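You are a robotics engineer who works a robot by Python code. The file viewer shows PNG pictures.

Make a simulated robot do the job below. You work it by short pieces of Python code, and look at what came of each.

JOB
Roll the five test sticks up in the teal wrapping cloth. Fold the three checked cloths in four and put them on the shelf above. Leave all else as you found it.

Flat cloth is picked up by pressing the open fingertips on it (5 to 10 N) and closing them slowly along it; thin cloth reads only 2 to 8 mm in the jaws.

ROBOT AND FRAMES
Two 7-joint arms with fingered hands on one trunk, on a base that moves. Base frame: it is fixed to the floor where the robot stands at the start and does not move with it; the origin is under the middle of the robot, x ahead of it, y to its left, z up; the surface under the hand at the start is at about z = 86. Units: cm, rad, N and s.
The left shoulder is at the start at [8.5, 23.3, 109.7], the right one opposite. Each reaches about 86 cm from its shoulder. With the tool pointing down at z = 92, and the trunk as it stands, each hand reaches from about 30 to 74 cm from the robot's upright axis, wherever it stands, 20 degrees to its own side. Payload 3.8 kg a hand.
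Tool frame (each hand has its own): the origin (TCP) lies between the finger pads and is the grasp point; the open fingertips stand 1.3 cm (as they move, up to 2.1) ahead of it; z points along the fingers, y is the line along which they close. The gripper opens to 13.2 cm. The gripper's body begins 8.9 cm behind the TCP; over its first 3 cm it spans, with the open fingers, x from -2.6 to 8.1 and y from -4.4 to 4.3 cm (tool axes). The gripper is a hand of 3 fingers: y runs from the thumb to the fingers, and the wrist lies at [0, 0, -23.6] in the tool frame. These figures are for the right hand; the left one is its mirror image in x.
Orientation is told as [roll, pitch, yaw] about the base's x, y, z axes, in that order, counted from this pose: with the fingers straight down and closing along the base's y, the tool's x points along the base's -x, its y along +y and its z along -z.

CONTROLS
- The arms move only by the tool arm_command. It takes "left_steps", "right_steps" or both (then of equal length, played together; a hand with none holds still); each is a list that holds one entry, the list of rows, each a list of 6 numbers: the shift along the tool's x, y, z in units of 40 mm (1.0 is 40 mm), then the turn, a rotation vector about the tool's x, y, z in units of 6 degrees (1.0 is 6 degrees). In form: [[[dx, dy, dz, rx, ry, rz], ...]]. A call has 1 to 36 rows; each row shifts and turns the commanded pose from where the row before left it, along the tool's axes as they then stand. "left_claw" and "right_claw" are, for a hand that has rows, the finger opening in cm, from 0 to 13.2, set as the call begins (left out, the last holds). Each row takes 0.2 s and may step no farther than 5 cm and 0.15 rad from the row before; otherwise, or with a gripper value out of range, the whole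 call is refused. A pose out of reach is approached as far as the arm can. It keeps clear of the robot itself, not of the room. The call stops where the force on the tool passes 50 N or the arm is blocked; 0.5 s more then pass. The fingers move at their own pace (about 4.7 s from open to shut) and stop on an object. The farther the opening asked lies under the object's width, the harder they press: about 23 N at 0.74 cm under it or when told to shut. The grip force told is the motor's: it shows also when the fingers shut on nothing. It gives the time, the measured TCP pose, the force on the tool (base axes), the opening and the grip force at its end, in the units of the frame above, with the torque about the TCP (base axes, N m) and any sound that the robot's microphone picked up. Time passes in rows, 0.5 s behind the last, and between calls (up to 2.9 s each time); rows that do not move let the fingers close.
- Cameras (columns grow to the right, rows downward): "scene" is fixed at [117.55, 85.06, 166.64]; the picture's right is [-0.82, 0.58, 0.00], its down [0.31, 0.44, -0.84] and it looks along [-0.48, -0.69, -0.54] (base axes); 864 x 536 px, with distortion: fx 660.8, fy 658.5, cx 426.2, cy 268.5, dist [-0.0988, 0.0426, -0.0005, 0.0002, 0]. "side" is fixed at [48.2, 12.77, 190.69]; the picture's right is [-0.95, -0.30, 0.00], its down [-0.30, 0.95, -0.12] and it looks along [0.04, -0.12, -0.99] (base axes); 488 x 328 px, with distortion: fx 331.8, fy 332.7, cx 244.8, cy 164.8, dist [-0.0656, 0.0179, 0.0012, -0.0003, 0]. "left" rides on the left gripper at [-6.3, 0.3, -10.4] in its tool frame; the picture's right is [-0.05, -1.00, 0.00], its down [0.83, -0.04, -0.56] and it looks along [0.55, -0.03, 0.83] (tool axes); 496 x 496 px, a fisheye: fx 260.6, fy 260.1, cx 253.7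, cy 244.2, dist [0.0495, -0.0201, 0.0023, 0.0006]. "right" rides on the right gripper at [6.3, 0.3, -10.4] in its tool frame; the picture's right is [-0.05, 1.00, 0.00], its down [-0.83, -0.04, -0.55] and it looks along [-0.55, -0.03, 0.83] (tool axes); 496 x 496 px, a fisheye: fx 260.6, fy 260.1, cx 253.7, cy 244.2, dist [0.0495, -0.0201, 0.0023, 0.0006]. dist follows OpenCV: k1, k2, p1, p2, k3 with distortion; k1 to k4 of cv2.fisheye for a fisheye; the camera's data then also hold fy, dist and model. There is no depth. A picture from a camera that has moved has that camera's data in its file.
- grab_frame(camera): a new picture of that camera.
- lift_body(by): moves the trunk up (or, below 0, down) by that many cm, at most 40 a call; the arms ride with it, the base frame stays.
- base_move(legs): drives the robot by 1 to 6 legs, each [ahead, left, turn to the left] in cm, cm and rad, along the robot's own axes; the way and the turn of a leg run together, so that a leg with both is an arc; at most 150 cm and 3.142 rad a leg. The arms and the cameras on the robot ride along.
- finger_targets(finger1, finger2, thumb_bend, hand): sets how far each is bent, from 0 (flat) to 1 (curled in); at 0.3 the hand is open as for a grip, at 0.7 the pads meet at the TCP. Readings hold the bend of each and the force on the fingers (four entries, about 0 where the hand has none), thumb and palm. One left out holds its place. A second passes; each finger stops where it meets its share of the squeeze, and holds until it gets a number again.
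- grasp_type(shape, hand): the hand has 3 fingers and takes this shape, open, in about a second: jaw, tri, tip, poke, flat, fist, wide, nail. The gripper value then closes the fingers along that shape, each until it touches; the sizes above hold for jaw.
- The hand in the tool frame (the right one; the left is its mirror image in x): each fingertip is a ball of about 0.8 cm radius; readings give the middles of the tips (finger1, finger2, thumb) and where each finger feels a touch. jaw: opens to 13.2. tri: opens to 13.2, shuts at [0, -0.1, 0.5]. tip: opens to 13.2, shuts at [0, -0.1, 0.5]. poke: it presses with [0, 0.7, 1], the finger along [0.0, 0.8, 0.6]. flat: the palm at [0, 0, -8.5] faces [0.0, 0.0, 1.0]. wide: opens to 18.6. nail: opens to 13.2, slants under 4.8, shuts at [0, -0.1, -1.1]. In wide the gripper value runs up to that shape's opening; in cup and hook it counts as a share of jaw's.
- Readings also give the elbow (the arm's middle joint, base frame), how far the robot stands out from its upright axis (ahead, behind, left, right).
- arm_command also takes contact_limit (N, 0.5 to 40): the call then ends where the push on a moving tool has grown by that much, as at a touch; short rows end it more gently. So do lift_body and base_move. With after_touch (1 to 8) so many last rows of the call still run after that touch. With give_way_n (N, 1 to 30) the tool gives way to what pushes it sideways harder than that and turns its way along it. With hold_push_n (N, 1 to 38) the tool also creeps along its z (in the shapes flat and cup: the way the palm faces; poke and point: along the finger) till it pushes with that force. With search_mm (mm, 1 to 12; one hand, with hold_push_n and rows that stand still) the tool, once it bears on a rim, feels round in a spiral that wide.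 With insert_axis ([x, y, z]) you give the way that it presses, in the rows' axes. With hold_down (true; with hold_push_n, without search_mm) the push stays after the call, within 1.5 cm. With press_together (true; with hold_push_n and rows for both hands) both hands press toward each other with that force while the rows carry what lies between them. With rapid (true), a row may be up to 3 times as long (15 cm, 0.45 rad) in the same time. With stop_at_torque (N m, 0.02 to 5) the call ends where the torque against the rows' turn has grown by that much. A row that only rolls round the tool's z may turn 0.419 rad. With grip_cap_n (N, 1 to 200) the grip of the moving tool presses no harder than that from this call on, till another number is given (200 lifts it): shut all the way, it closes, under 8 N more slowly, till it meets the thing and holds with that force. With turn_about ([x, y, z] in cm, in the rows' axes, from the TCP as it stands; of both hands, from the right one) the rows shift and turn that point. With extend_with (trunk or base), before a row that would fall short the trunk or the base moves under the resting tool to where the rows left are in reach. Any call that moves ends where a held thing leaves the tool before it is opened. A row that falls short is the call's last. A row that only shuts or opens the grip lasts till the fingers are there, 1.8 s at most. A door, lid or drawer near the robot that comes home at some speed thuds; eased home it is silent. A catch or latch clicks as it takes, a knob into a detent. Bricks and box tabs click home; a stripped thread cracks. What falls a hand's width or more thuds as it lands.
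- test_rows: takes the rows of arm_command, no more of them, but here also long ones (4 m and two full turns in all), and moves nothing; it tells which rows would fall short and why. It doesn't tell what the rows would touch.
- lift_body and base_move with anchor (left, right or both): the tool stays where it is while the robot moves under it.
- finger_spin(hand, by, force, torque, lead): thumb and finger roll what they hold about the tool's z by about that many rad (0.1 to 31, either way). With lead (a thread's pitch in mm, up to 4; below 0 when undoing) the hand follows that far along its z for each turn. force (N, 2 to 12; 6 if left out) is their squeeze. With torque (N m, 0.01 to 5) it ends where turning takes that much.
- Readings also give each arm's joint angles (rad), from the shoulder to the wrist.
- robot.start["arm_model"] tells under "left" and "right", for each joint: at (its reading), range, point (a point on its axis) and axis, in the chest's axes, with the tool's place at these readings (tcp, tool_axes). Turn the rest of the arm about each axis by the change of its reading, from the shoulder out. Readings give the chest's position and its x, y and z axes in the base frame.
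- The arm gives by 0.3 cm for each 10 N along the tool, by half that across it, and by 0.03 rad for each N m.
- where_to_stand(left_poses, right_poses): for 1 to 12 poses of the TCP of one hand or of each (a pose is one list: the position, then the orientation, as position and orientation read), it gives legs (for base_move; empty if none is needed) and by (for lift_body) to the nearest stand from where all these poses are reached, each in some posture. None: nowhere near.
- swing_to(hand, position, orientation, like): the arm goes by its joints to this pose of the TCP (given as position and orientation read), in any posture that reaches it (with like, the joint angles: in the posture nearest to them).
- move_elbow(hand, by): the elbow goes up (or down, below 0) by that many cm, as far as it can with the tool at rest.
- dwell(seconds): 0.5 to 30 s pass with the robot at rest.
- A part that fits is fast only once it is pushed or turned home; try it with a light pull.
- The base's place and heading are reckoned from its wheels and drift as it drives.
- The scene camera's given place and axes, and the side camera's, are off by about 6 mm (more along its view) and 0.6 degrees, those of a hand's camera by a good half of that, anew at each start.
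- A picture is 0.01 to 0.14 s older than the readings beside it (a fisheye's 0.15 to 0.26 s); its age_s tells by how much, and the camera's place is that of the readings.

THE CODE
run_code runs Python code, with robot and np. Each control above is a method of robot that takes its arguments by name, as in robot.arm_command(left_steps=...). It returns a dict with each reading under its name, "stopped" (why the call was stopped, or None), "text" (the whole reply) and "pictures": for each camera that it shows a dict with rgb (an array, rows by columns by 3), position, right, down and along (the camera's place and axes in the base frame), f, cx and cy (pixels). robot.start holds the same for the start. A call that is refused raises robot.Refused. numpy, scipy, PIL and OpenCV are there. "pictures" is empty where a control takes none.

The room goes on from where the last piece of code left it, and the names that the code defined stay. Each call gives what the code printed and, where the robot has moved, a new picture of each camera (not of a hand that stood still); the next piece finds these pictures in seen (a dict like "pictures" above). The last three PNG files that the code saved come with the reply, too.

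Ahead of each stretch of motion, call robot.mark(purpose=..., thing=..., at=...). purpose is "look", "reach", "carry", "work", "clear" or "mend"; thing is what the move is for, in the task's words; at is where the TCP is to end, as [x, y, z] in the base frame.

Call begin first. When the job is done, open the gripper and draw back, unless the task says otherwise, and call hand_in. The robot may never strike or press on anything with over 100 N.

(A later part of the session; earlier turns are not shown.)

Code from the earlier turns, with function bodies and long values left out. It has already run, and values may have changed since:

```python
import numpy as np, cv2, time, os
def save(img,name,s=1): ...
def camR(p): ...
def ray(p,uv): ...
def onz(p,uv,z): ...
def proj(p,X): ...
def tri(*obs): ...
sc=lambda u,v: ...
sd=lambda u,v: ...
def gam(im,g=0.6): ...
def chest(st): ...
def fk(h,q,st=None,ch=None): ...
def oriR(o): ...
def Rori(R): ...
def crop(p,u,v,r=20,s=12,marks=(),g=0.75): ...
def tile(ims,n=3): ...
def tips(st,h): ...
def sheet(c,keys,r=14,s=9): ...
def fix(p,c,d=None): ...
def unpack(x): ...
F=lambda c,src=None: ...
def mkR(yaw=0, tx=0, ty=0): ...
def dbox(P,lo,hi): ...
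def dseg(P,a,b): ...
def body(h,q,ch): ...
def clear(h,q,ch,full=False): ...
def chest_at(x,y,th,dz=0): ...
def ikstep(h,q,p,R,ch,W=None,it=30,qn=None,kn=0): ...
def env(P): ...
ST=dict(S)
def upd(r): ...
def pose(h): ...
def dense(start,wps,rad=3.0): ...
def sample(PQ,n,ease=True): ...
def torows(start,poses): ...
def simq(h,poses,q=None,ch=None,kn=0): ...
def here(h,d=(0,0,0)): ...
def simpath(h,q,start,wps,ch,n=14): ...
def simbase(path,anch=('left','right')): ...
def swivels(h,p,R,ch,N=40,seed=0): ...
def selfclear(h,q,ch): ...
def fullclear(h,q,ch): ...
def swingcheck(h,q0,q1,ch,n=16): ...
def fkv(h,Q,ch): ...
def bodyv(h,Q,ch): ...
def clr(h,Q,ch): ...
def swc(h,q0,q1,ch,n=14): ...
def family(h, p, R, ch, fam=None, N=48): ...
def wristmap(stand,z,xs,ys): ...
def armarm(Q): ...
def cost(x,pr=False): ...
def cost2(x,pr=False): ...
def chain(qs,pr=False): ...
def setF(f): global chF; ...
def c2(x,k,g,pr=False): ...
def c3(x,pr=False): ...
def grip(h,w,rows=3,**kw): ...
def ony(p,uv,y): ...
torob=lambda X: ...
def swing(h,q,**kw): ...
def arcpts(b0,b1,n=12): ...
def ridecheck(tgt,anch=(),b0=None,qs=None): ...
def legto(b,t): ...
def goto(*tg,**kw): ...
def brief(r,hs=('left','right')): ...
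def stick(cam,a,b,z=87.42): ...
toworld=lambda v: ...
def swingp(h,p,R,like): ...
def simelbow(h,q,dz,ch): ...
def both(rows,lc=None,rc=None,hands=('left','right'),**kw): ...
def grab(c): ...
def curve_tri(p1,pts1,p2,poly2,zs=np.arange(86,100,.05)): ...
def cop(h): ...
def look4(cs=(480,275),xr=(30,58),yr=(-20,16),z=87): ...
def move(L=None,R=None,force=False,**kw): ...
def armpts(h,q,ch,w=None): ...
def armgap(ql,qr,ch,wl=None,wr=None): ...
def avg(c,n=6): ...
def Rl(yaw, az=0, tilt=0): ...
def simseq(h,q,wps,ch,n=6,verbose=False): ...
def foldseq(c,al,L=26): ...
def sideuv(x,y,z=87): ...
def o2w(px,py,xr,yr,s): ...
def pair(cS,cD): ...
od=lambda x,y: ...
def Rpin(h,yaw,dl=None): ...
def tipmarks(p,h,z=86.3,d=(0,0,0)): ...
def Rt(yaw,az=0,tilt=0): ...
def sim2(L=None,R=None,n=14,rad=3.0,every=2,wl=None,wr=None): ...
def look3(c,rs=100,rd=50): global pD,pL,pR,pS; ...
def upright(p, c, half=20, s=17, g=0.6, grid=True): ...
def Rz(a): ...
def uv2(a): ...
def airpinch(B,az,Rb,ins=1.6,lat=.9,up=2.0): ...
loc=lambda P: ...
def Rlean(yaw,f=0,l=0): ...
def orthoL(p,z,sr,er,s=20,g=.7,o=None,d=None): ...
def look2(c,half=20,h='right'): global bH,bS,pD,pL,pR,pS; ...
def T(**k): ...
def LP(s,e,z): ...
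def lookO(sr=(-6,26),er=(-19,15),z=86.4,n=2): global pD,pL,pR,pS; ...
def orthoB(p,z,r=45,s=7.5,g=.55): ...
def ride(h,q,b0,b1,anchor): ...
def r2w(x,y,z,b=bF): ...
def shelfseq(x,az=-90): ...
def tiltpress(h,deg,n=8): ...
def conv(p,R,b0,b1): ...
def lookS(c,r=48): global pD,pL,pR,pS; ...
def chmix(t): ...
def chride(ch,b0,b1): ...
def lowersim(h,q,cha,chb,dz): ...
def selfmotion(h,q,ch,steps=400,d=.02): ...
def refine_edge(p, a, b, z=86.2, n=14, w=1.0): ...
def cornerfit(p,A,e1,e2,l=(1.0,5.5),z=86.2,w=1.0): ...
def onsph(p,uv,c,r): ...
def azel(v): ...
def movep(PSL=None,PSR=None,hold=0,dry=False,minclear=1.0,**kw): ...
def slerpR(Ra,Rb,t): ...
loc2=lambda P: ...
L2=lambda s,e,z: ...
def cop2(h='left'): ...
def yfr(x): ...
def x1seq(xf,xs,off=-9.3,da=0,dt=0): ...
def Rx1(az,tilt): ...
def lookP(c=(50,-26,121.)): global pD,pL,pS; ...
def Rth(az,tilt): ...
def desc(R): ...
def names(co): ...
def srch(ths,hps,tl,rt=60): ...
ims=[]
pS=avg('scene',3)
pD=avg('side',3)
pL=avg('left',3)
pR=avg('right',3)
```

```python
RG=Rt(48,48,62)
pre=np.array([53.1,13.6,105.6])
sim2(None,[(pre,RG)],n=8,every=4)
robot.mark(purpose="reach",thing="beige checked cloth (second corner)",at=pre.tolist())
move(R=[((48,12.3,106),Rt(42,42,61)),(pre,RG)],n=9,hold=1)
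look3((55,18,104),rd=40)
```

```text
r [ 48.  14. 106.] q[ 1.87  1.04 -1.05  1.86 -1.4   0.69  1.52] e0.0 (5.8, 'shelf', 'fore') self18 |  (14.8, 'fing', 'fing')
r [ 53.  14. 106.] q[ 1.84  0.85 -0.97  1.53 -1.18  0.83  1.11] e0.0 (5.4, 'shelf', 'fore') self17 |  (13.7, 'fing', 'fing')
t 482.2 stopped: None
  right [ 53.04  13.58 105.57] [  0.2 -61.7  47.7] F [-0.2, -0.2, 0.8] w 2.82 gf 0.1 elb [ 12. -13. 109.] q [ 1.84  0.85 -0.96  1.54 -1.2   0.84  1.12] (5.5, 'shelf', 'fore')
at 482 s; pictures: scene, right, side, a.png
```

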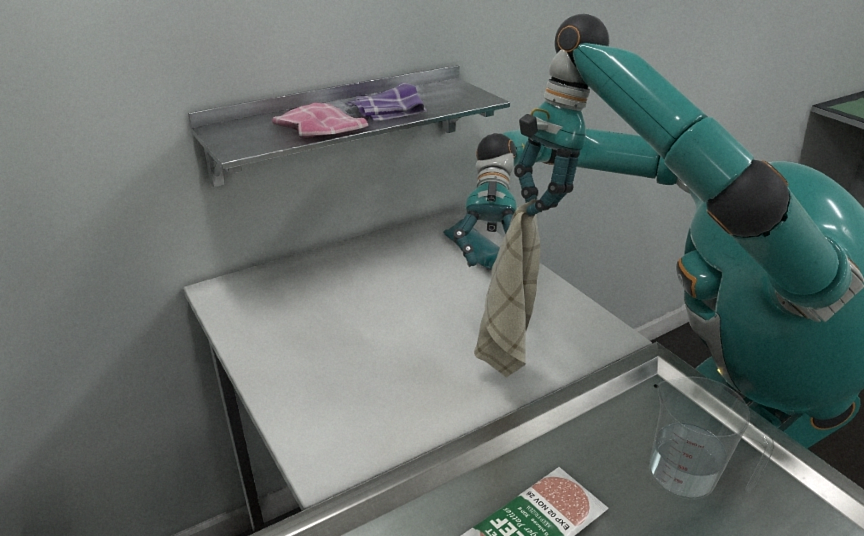

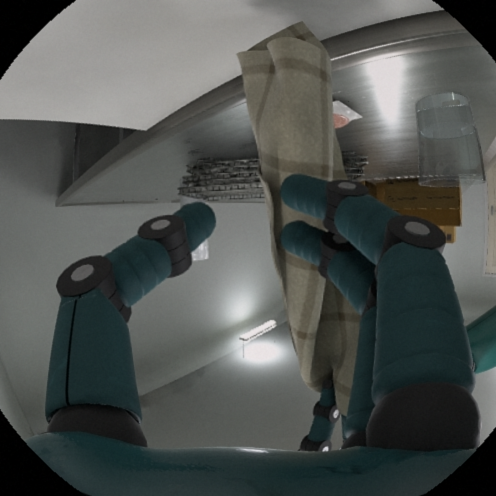

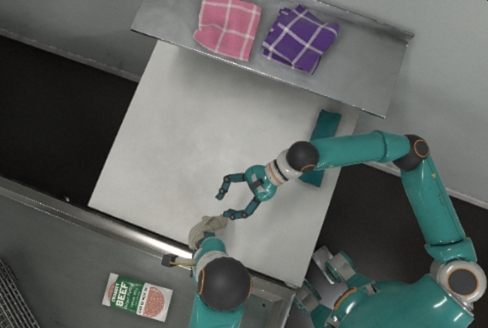

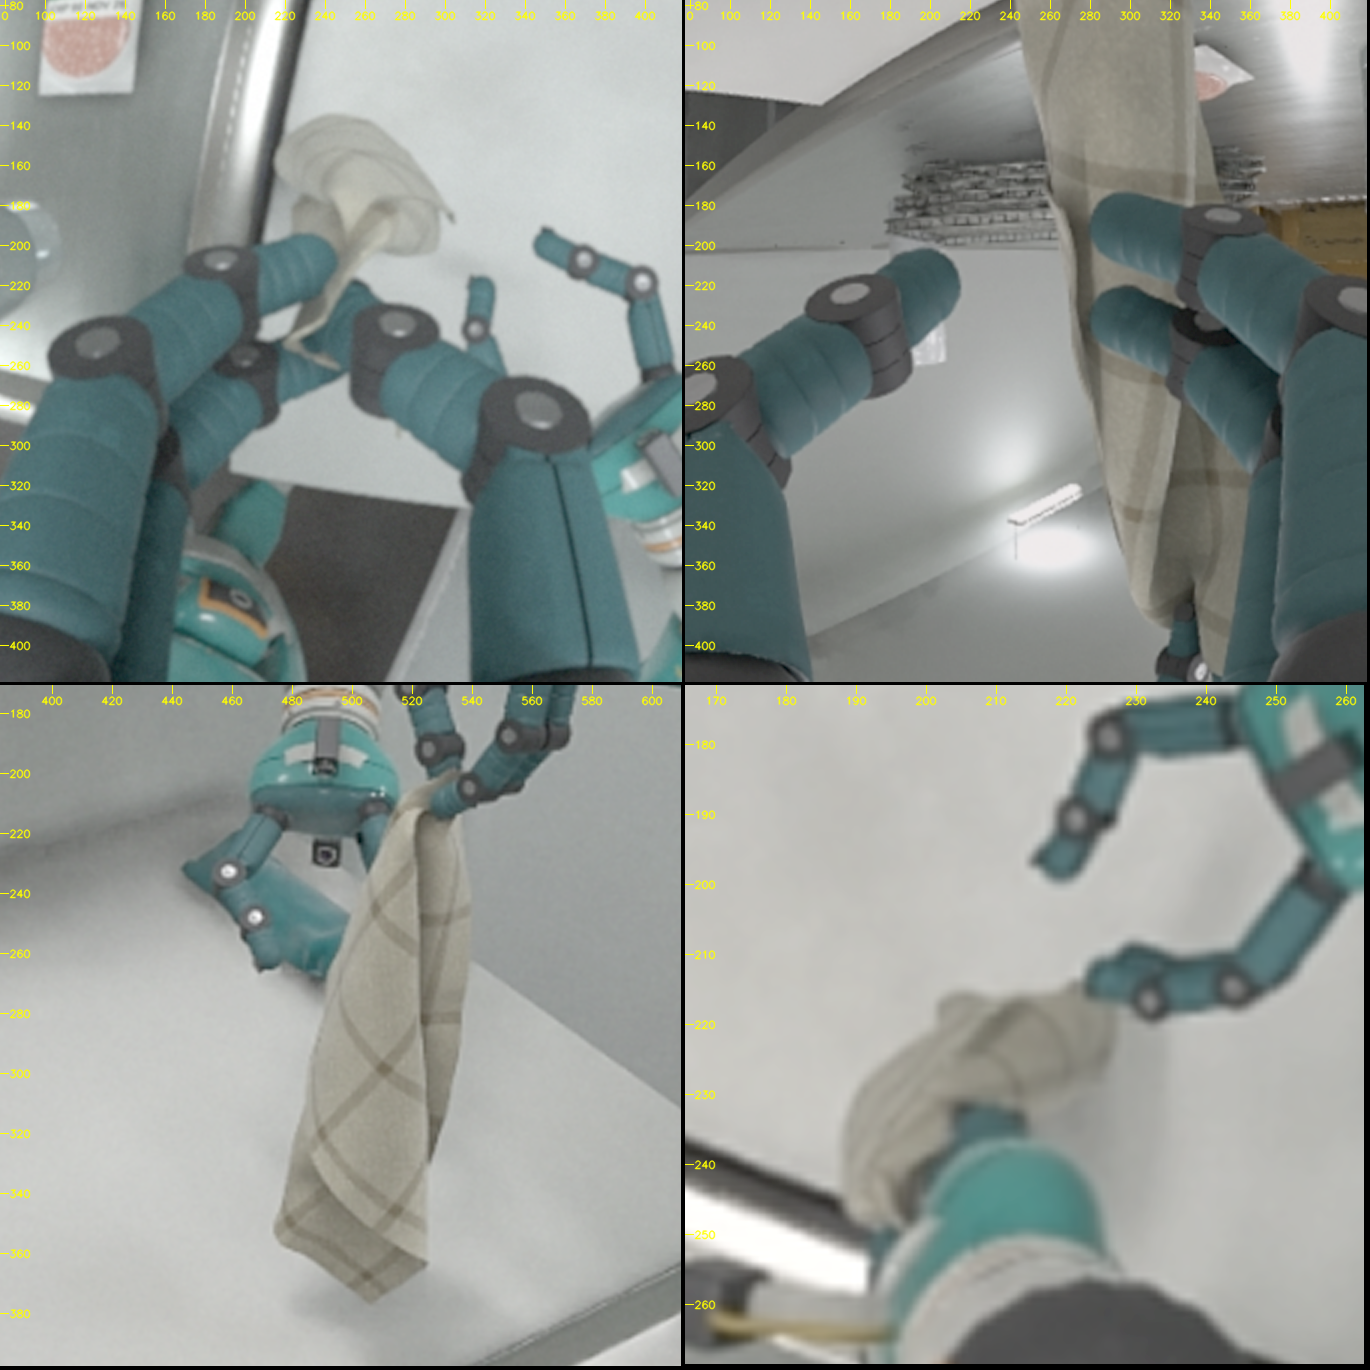

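```python
pR=avg('right',5); pL=avg('left',5); pD=avg('side',4)
Bq=np.array([[55.18,17.09,103.05]])
def enh(im,lo=1,hi=99):
    a=im.astype(float); l,h=np.percentile(a,[lo,hi]); return np.clip((a-l)/(h-l)*255,0,255).astype(np.uint8)
save(tile([crop(pR,280,225,r=75,s=6,marks=proj(pR,Bq),g=.7),crop(pL,295,190,r=37,s=12,marks=proj(pL,Bq),g=1.3)],2),'a.png')
save(crop(pD,215,215,r=25,s=16,marks=proj(pD,Bq),g=1.2),'b.png')
```

```text
at 482 s; pictures: a.png, b.png
```

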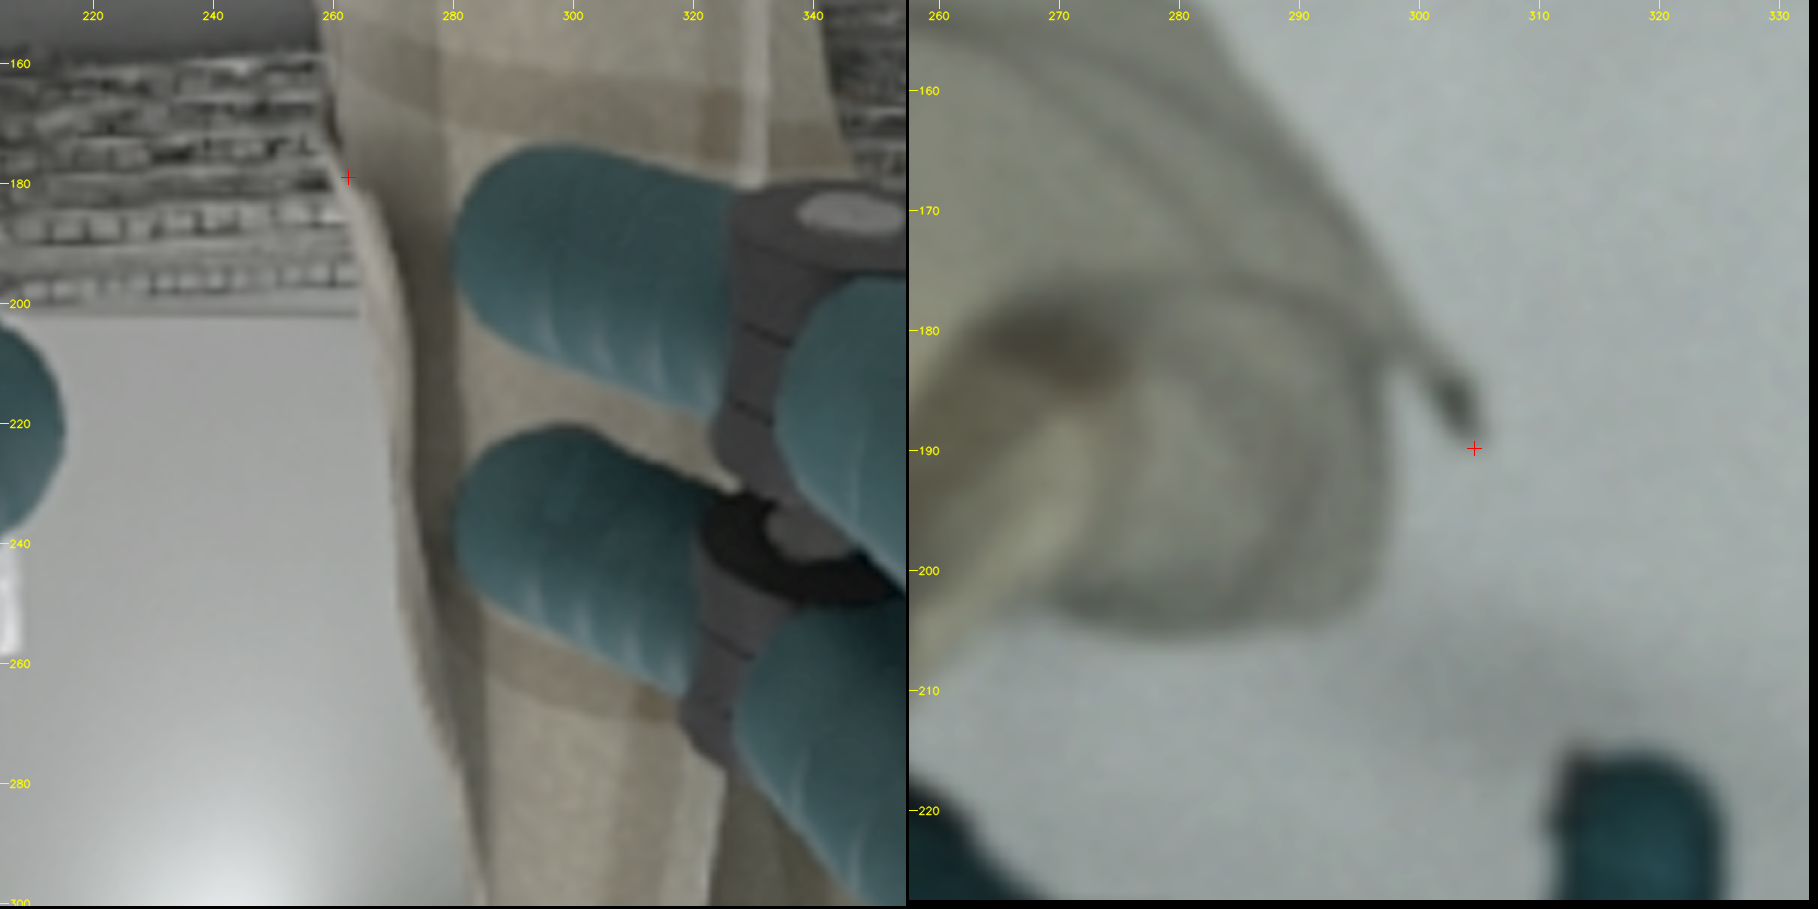

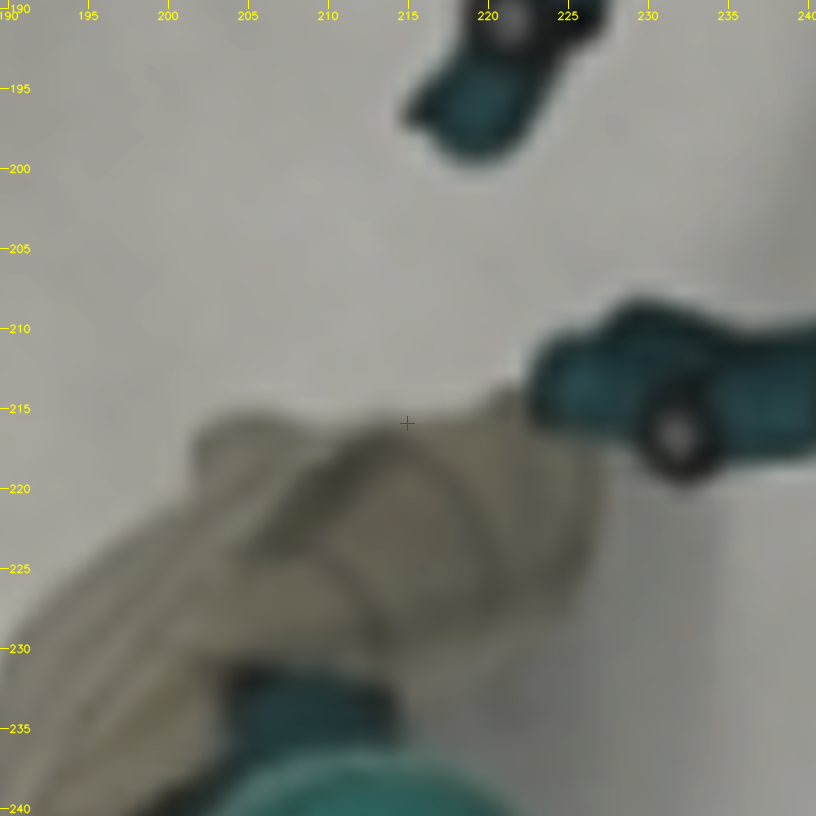

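```python
print(T(R=(265,181),L=(304,189)))
for uv in[(302,184),(300,181),(298,179)]:
    for r_ in[(273,207),(273,232)]: print(uv,r_,T(R=r_,L=uv))
print('lobe',T(R=(323,170),D=(222,222)),T(R=(323,170),L=(290,195)),T(R=(314,268),D=(213,229)))
print(tips(ST,'right').round(2)); print(T(L=(318,221),D=(226,213.5)),T(L=(349,200),D=(219,196)))
print(pR['position'].round(1) if hasattr(pR['position'],'round') else pR['position'])
for u in (260,266,273,280,300,323,332): print(u,azel(ray(pR,(u,205))[1] if isinstance(ray(pR,(u,205)),tuple) else ray(pR,(u,205))))
```

```text
(array([ 55.22,  17.25, 103.16]), [0.06, 0.06])
(302, 184) (273, 207) (array([ 55.67,  18.08, 104.72]), [0.28, 0.28])
(302, 184) (273, 232) (array([ 55.84,  18.37, 106.3 ]), [0.17, 0.17])
(300, 181) (273, 207) (array([ 55.93,  18.37, 104.7 ]), [0.31, 0.31])
(300, 181) (273, 232) (array([ 56.1 ,  18.65, 106.32]), [0.19, 0.19])
(298, 179) (273, 207) (array([ 56.12,  18.62, 104.69]), [0.29, 0.29])
(298, 179) (273, 232) (array([ 56.27,  18.88, 106.34]), [0.18, 0.18])
lobe (array([ 52.47,  18.31, 102.8 ]), [0.56, 0.56]) (array([ 53.37,  19.06, 102.59]), [1.0, 1.0]) (array([ 53.99,  20.09, 108.77]), [0.27, 0.27])
[[ 51.33  14.95 104.28]
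 [ 52.02  15.81 106.34]
 [ 54.98  12.28 105.32]]
(array([ 52.39,  15.58, 105.88]), [0.08, 0.08]) (array([ 55.35,  11.92, 104.52]), [0.27, 0.27])
[ 45.1   5.6 105.3]
Traceback (most recent call last):
  File "code276", line 7, in <module>
    for u in (260,266,273,280,300,323,332): print(u,azel(ray(pR,(u,205))[1] if isinstance(ray(pR,(u,205)),tuple) else ray(pR,(u,205))))
                                                    ~~~~^^^^^^^^^^^^^^^^^^^^^^^^^^^^^^^^^^^^^^^^^^^^^^^^^^^^^^^^^^^^^^^^^^^^^^^^^^^^^^
  File "code200", line 7, in azel
    def azel(v): return round(np.degrees(np.arctan2(v[1],v[0]))),round(np.degrees(np.arcsin(v[2]/np.linalg.norm(v))))
                                                    ~^^^
IndexError: index 1 is out of bounds for axis 0 with size 1
at 482 s; pictures: none, as the robot has not moved
```

```python
W1=np.array([56.2,17.35,105.3]); W2=np.array([57.9,18.6,105.25])
robot.mark(purpose="reach",thing="beige checked cloth (second corner)",at=W2.tolist())
move(R=[(W1,RG),(W2,Rt(45,45,62))],n=11,hold=1,rad=1.0)
pR=avg('right',4); pL=avg('left',4); pD=avg('side',3); pS=avg('scene',3)
save(tile([crop(pR,260,215,r=130,s=3,g=.7),crop(pL,290,180,r=65,s=6,g=1.0),crop(pD,210,215,r=30,s=13,g=1.0),crop(pS,505,290,r=98,s=4,g=.6)],2),'a.png')
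```

```text
t 484.9 stopped: None
  right [ 57.9   18.57 105.29] [  0.3 -62.2  44.6] F [0.1, -0.5, 0.9] w 2.82 gf 0.0 elb [ 17.  -9. 110.] q [ 1.92  0.69 -1.04  1.41 -1.31  0.75  1.24] (7.6, 'shelf', 'fore')
at 485 s; pictures: scene, right, side, a.png
```

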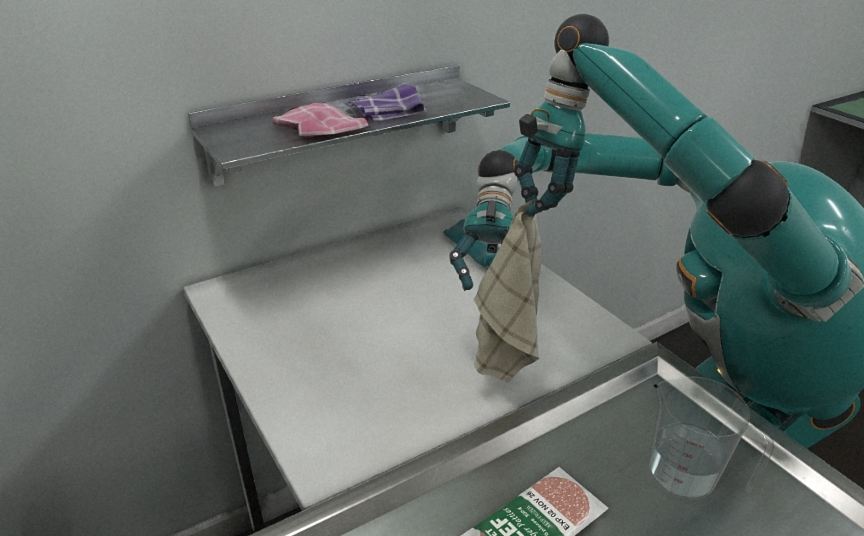

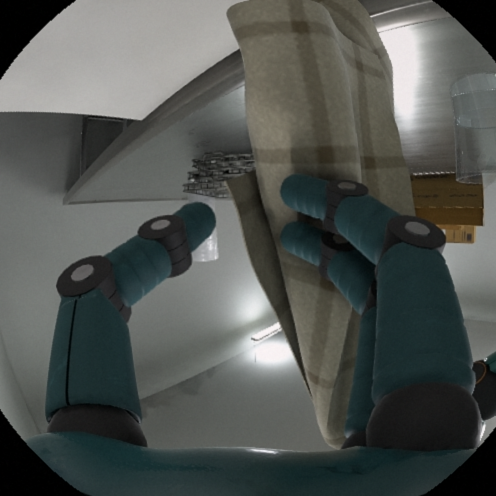

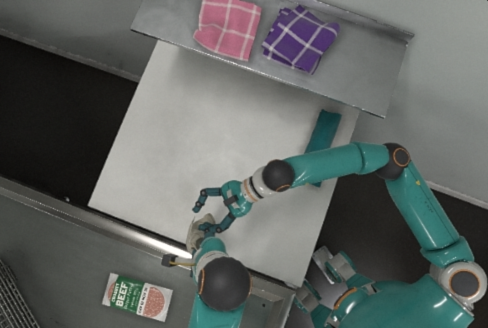

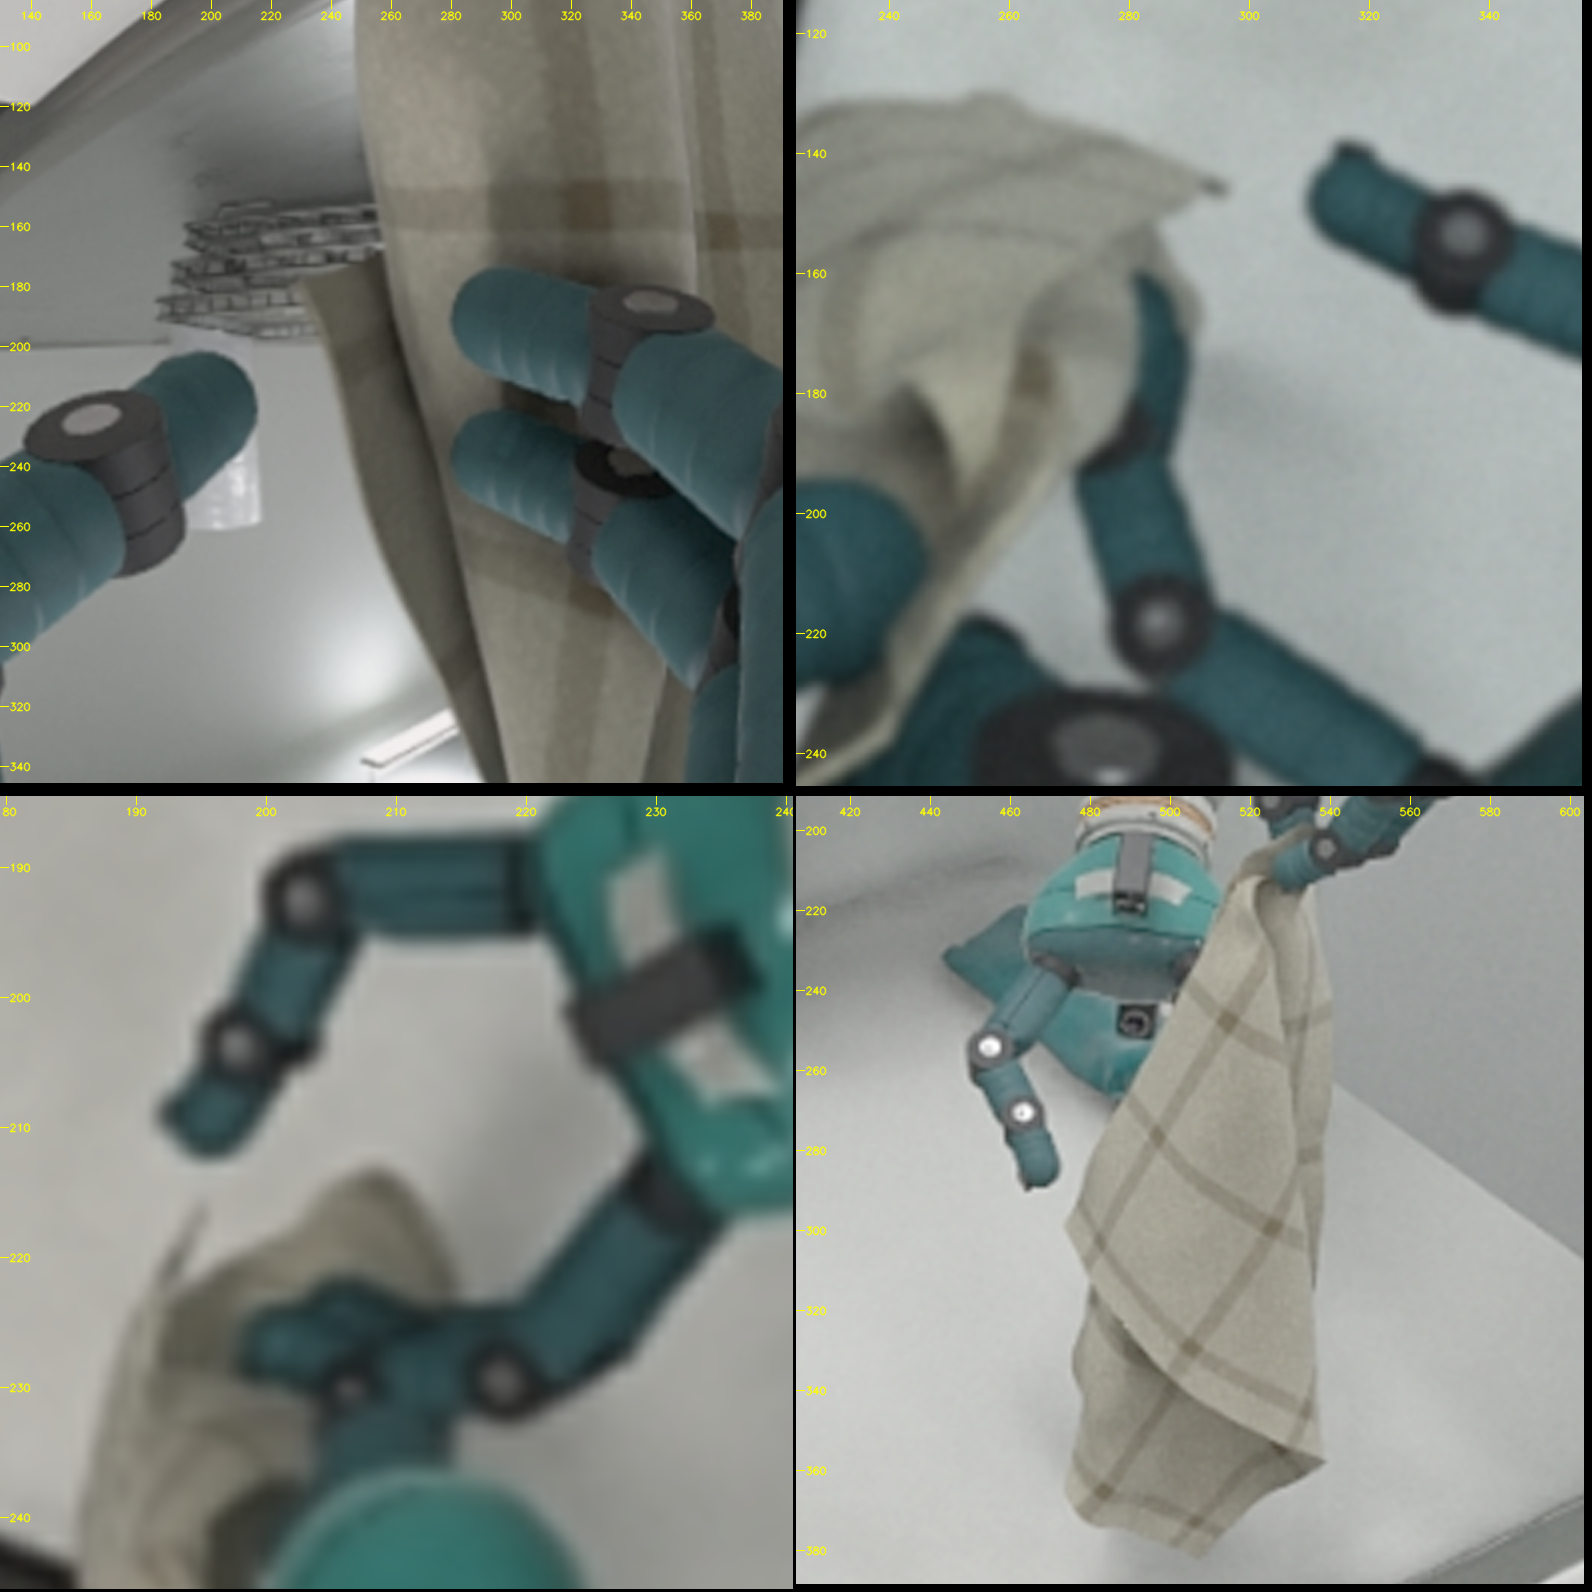

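```python
pR=avg('right',4); pL=avg('left',4); pD=avg('side',3); pS=avg('scene',3)
save(tile([crop(pR,260,215,r=130,s=3,g=.7),crop(pL,290,180,r=65,s=6,g=1.0),crop(pD,210,215,r=30,s=13,g=1.0),crop(pS,505,290,r=98,s=4,g=.6)],2),'a.png')
print(T(R=(230,177),L=(296,146),D=(195,216),S=(474,299)),T(R=(230,177),L=(296,146)),T(D=(195,216),S=(474,299)))
print(T(R=(255,172),S=(481,313),D=(191,224)),tips(ST,'right').round(2))
```

```text
(array([ 59.99,  18.83, 103.12]), [0.46, 0.17, 0.29, 0.35]) (array([ 59.88,  19.09, 102.95]), [0.15, 0.15]) (array([ 60.16,  18.61, 103.37]), [0.01, 0.01])
(array([ 60.55,  21.19, 102.36]), [0.38, 0.14, 0.25]) [[ 56.27  20.04 104.  ]
 [ 57.    20.84 106.08]
 [ 59.77  17.17 105.04]]
at 486 s; pictures: a.png
```

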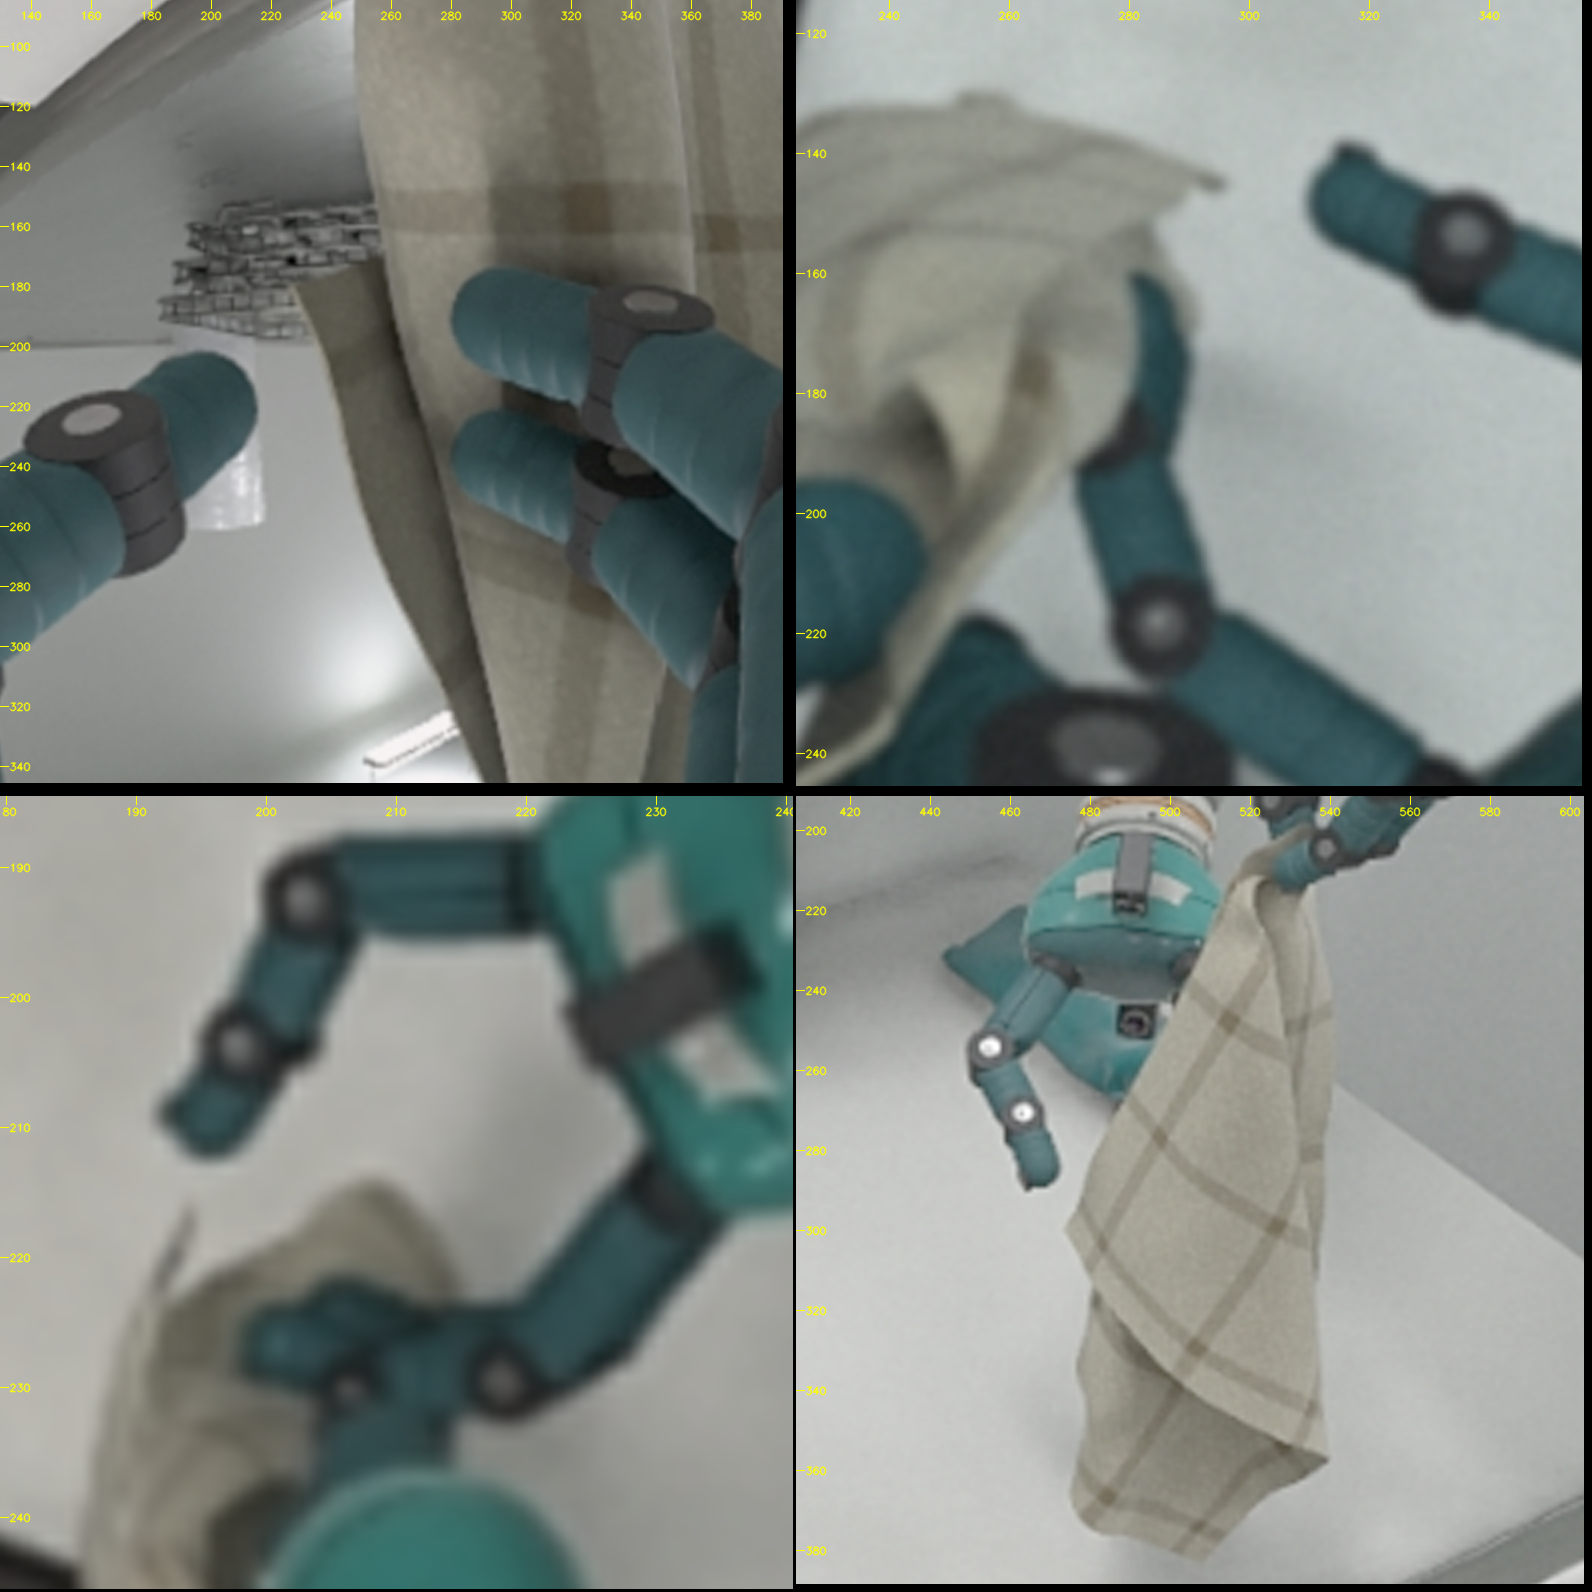

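```python
WW=[((59.5,18.4,105.25),Rt(58,58,62)),((60.3,20.0,105.2),Rt(66,66,62))]
sim2(None,WW,n=8,every=4,rad=1.0)
robot.mark(purpose="reach",thing="beige checked cloth (second corner)",at=[60.3,20.0,105.2])
move(R=WW,n=9,hold=2,rad=1.0,rc=3.6)
pR=avg('right',4); pL=avg('left',4); pD=avg('side',3); pS=avg('scene',3)
save(tile([crop(pR,260,215,r=130,s=3,g=.7),crop(pL,290,170,r=65,s=6,g=1.0),crop(pD,200,215,r=30,s=13,g=1.0),crop(pS,505,290,r=98,s=4,g=.6)],2),'a.png')
```

```text
r [ 59.  18. 105.] q[ 1.92  0.55 -0.93  1.11 -1.1   0.99  0.83] e0.0 (9.4, 'shelf', 'fore') self13 |  (11.0, 'fing', 'hand')
r [ 60.  20. 105.] q[ 1.99  0.37 -0.87  0.73 -1.    1.23  0.52] e0.0 (12.5, 'shelf', 'upper') self11 |  (10.6, 'fing', 'hand')
t 487.8 stopped: None
  right [ 60.36  20.   105.23] [ -0.1 -62.1  66.1] F [0.1, -0.9, 0.4] w 3.59 gf 0.0 elb [ 23.  -0. 110.] q [ 2.    0.37 -0.87  0.73 -1.    1.23  0.52] (12.6, 'shelf', 'upper')
at 488 s; pictures: scene, right, side, a.png
```

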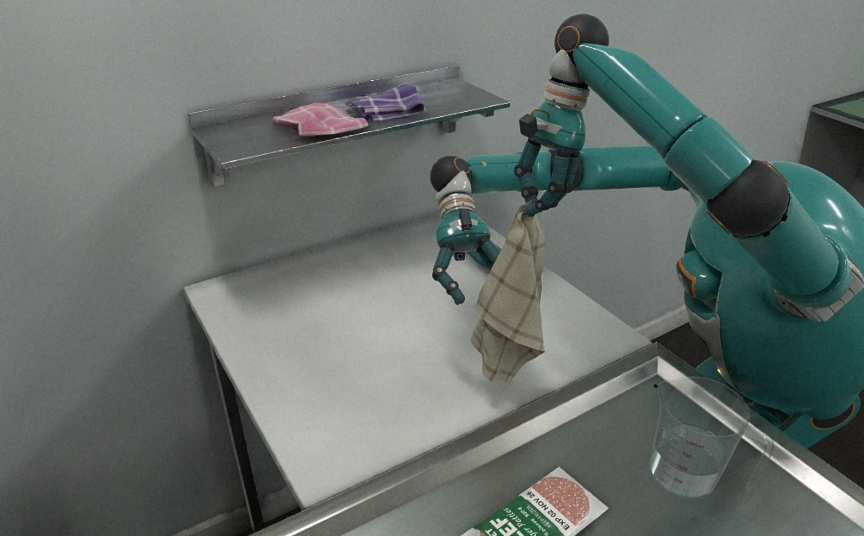

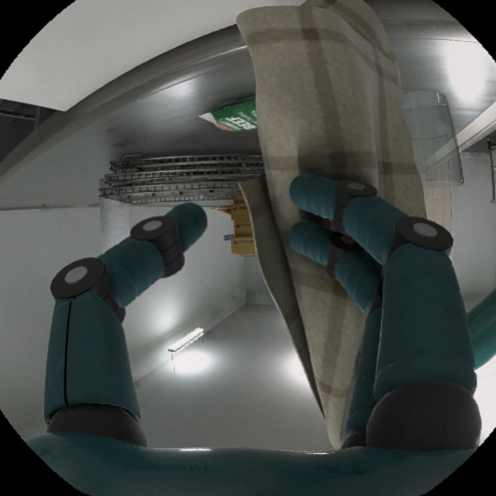

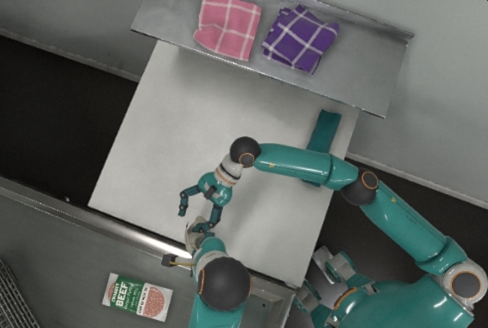

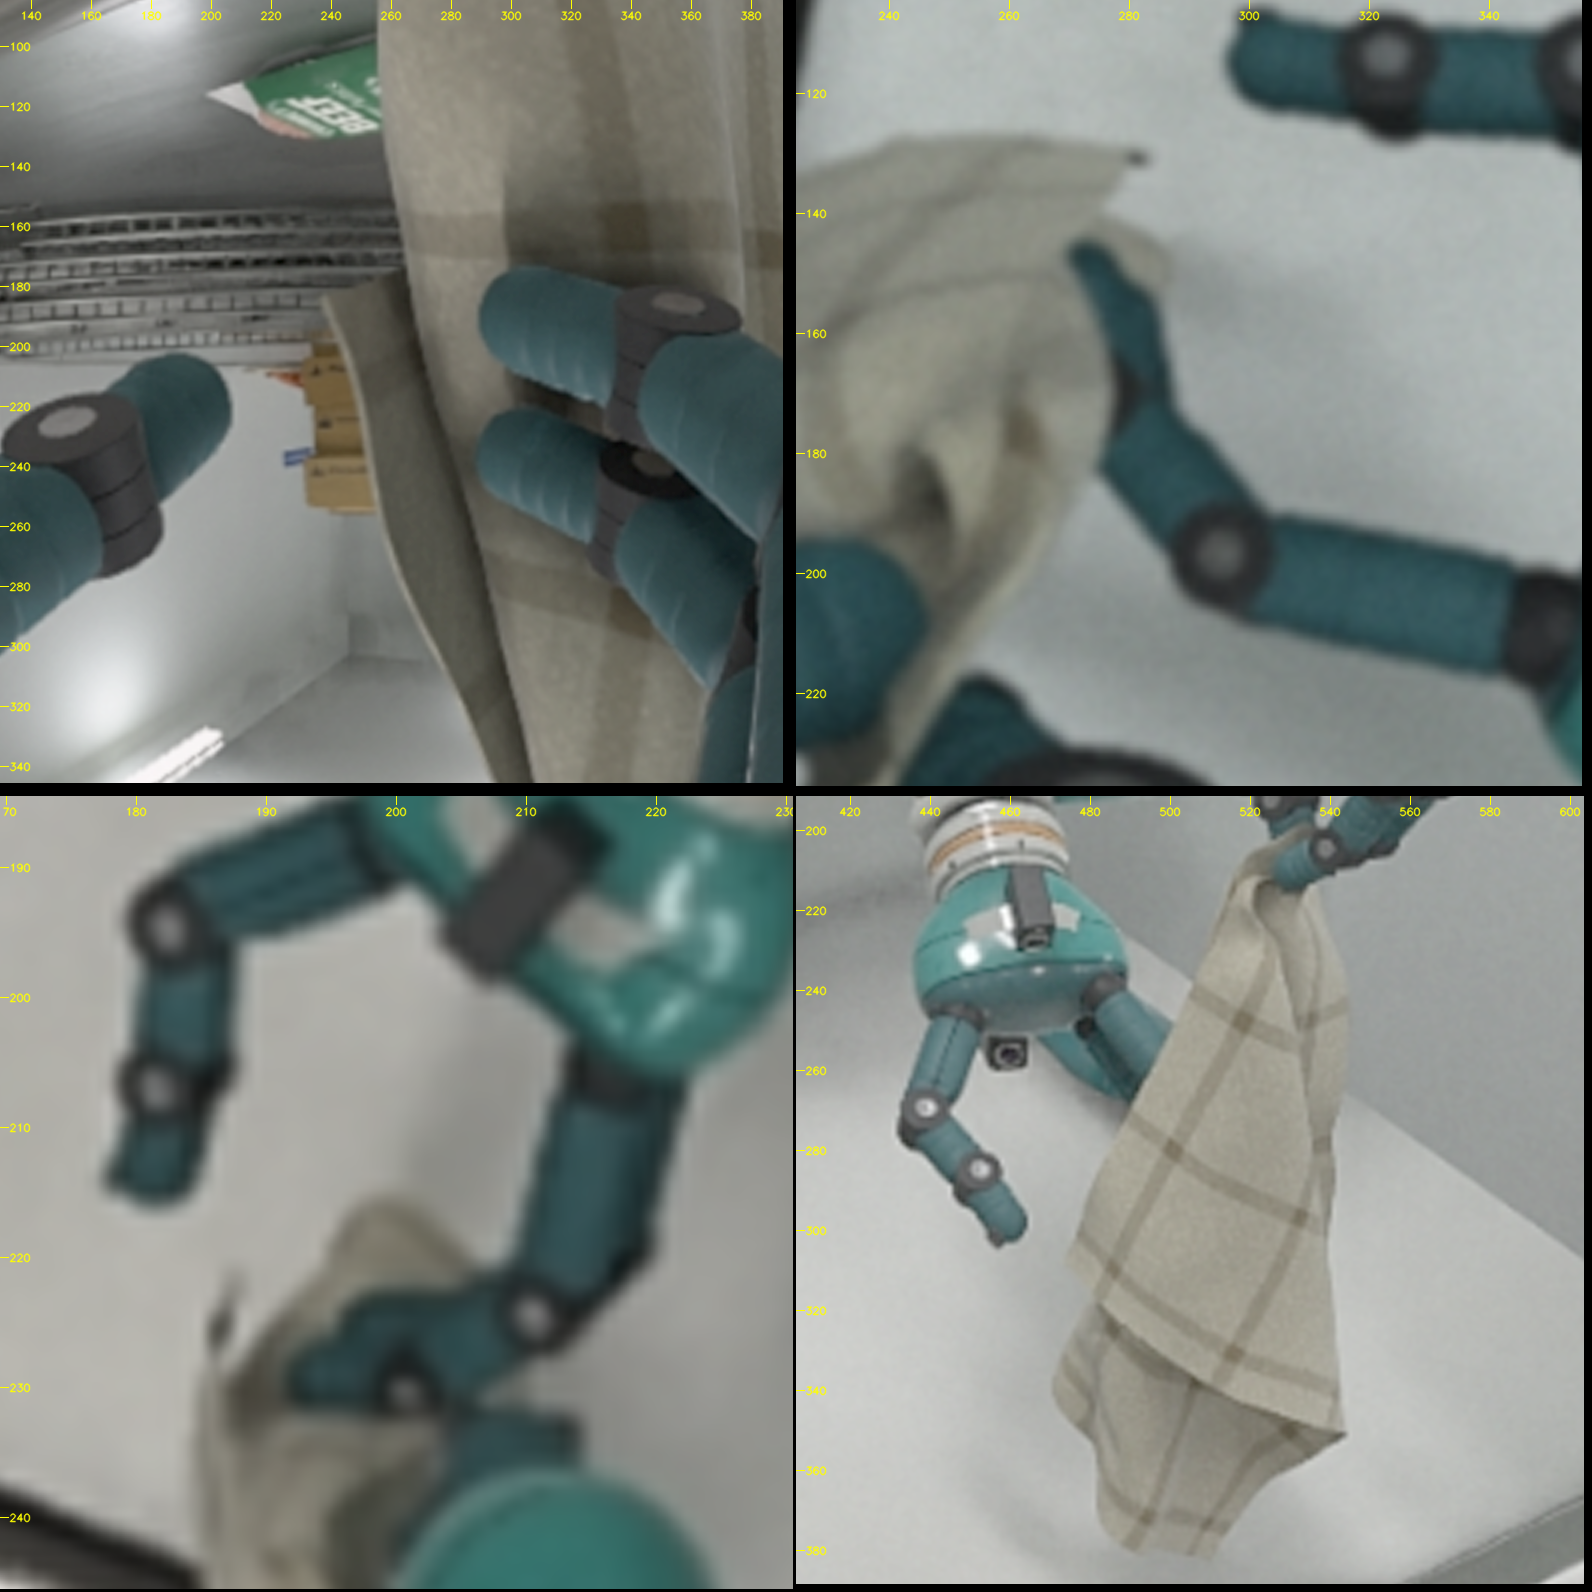

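```python
WW=[((57.2,19.6,105.2),Rt(70,70,62))]
robot.mark(purpose="reach",thing="beige checked cloth (second corner)",at=[57.2,19.6,105.2])
move(R=WW,n=8,hold=2,rad=1.0)
def lk():
    global pR,pL,pD,pS
    pR=avg('right',4); pL=avg('left',4); pD=avg('side',3); pS=avg('scene',3); c=pose('right')[0][None]
    save(tile([crop(pR,260,215,r=130,s=3,g=.7),crop(pL,*proj(pL,c)[0],r=65,s=6,g=1.0),crop(pD,*proj(pD,c)[0],r=30,s=13,g=1.0),crop(pS,*proj(pS,c)[0],r=98,s=4,g=.6)],2),'a.png')
lk()
```

```text
t 490.0 stopped: None
  right [ 57.23  19.59 105.17] [ -0.3 -62.   70.2] F [0.3, 0.0, 0.4] w 3.59 gf 0.1 elb [ 21.  -3. 109.] q [ 1.94  0.45 -0.86  0.89 -0.98  1.25  0.54] (11.0, 'shelf', 'fore')
at 490 s; pictures: scene, right, side, a.png
```

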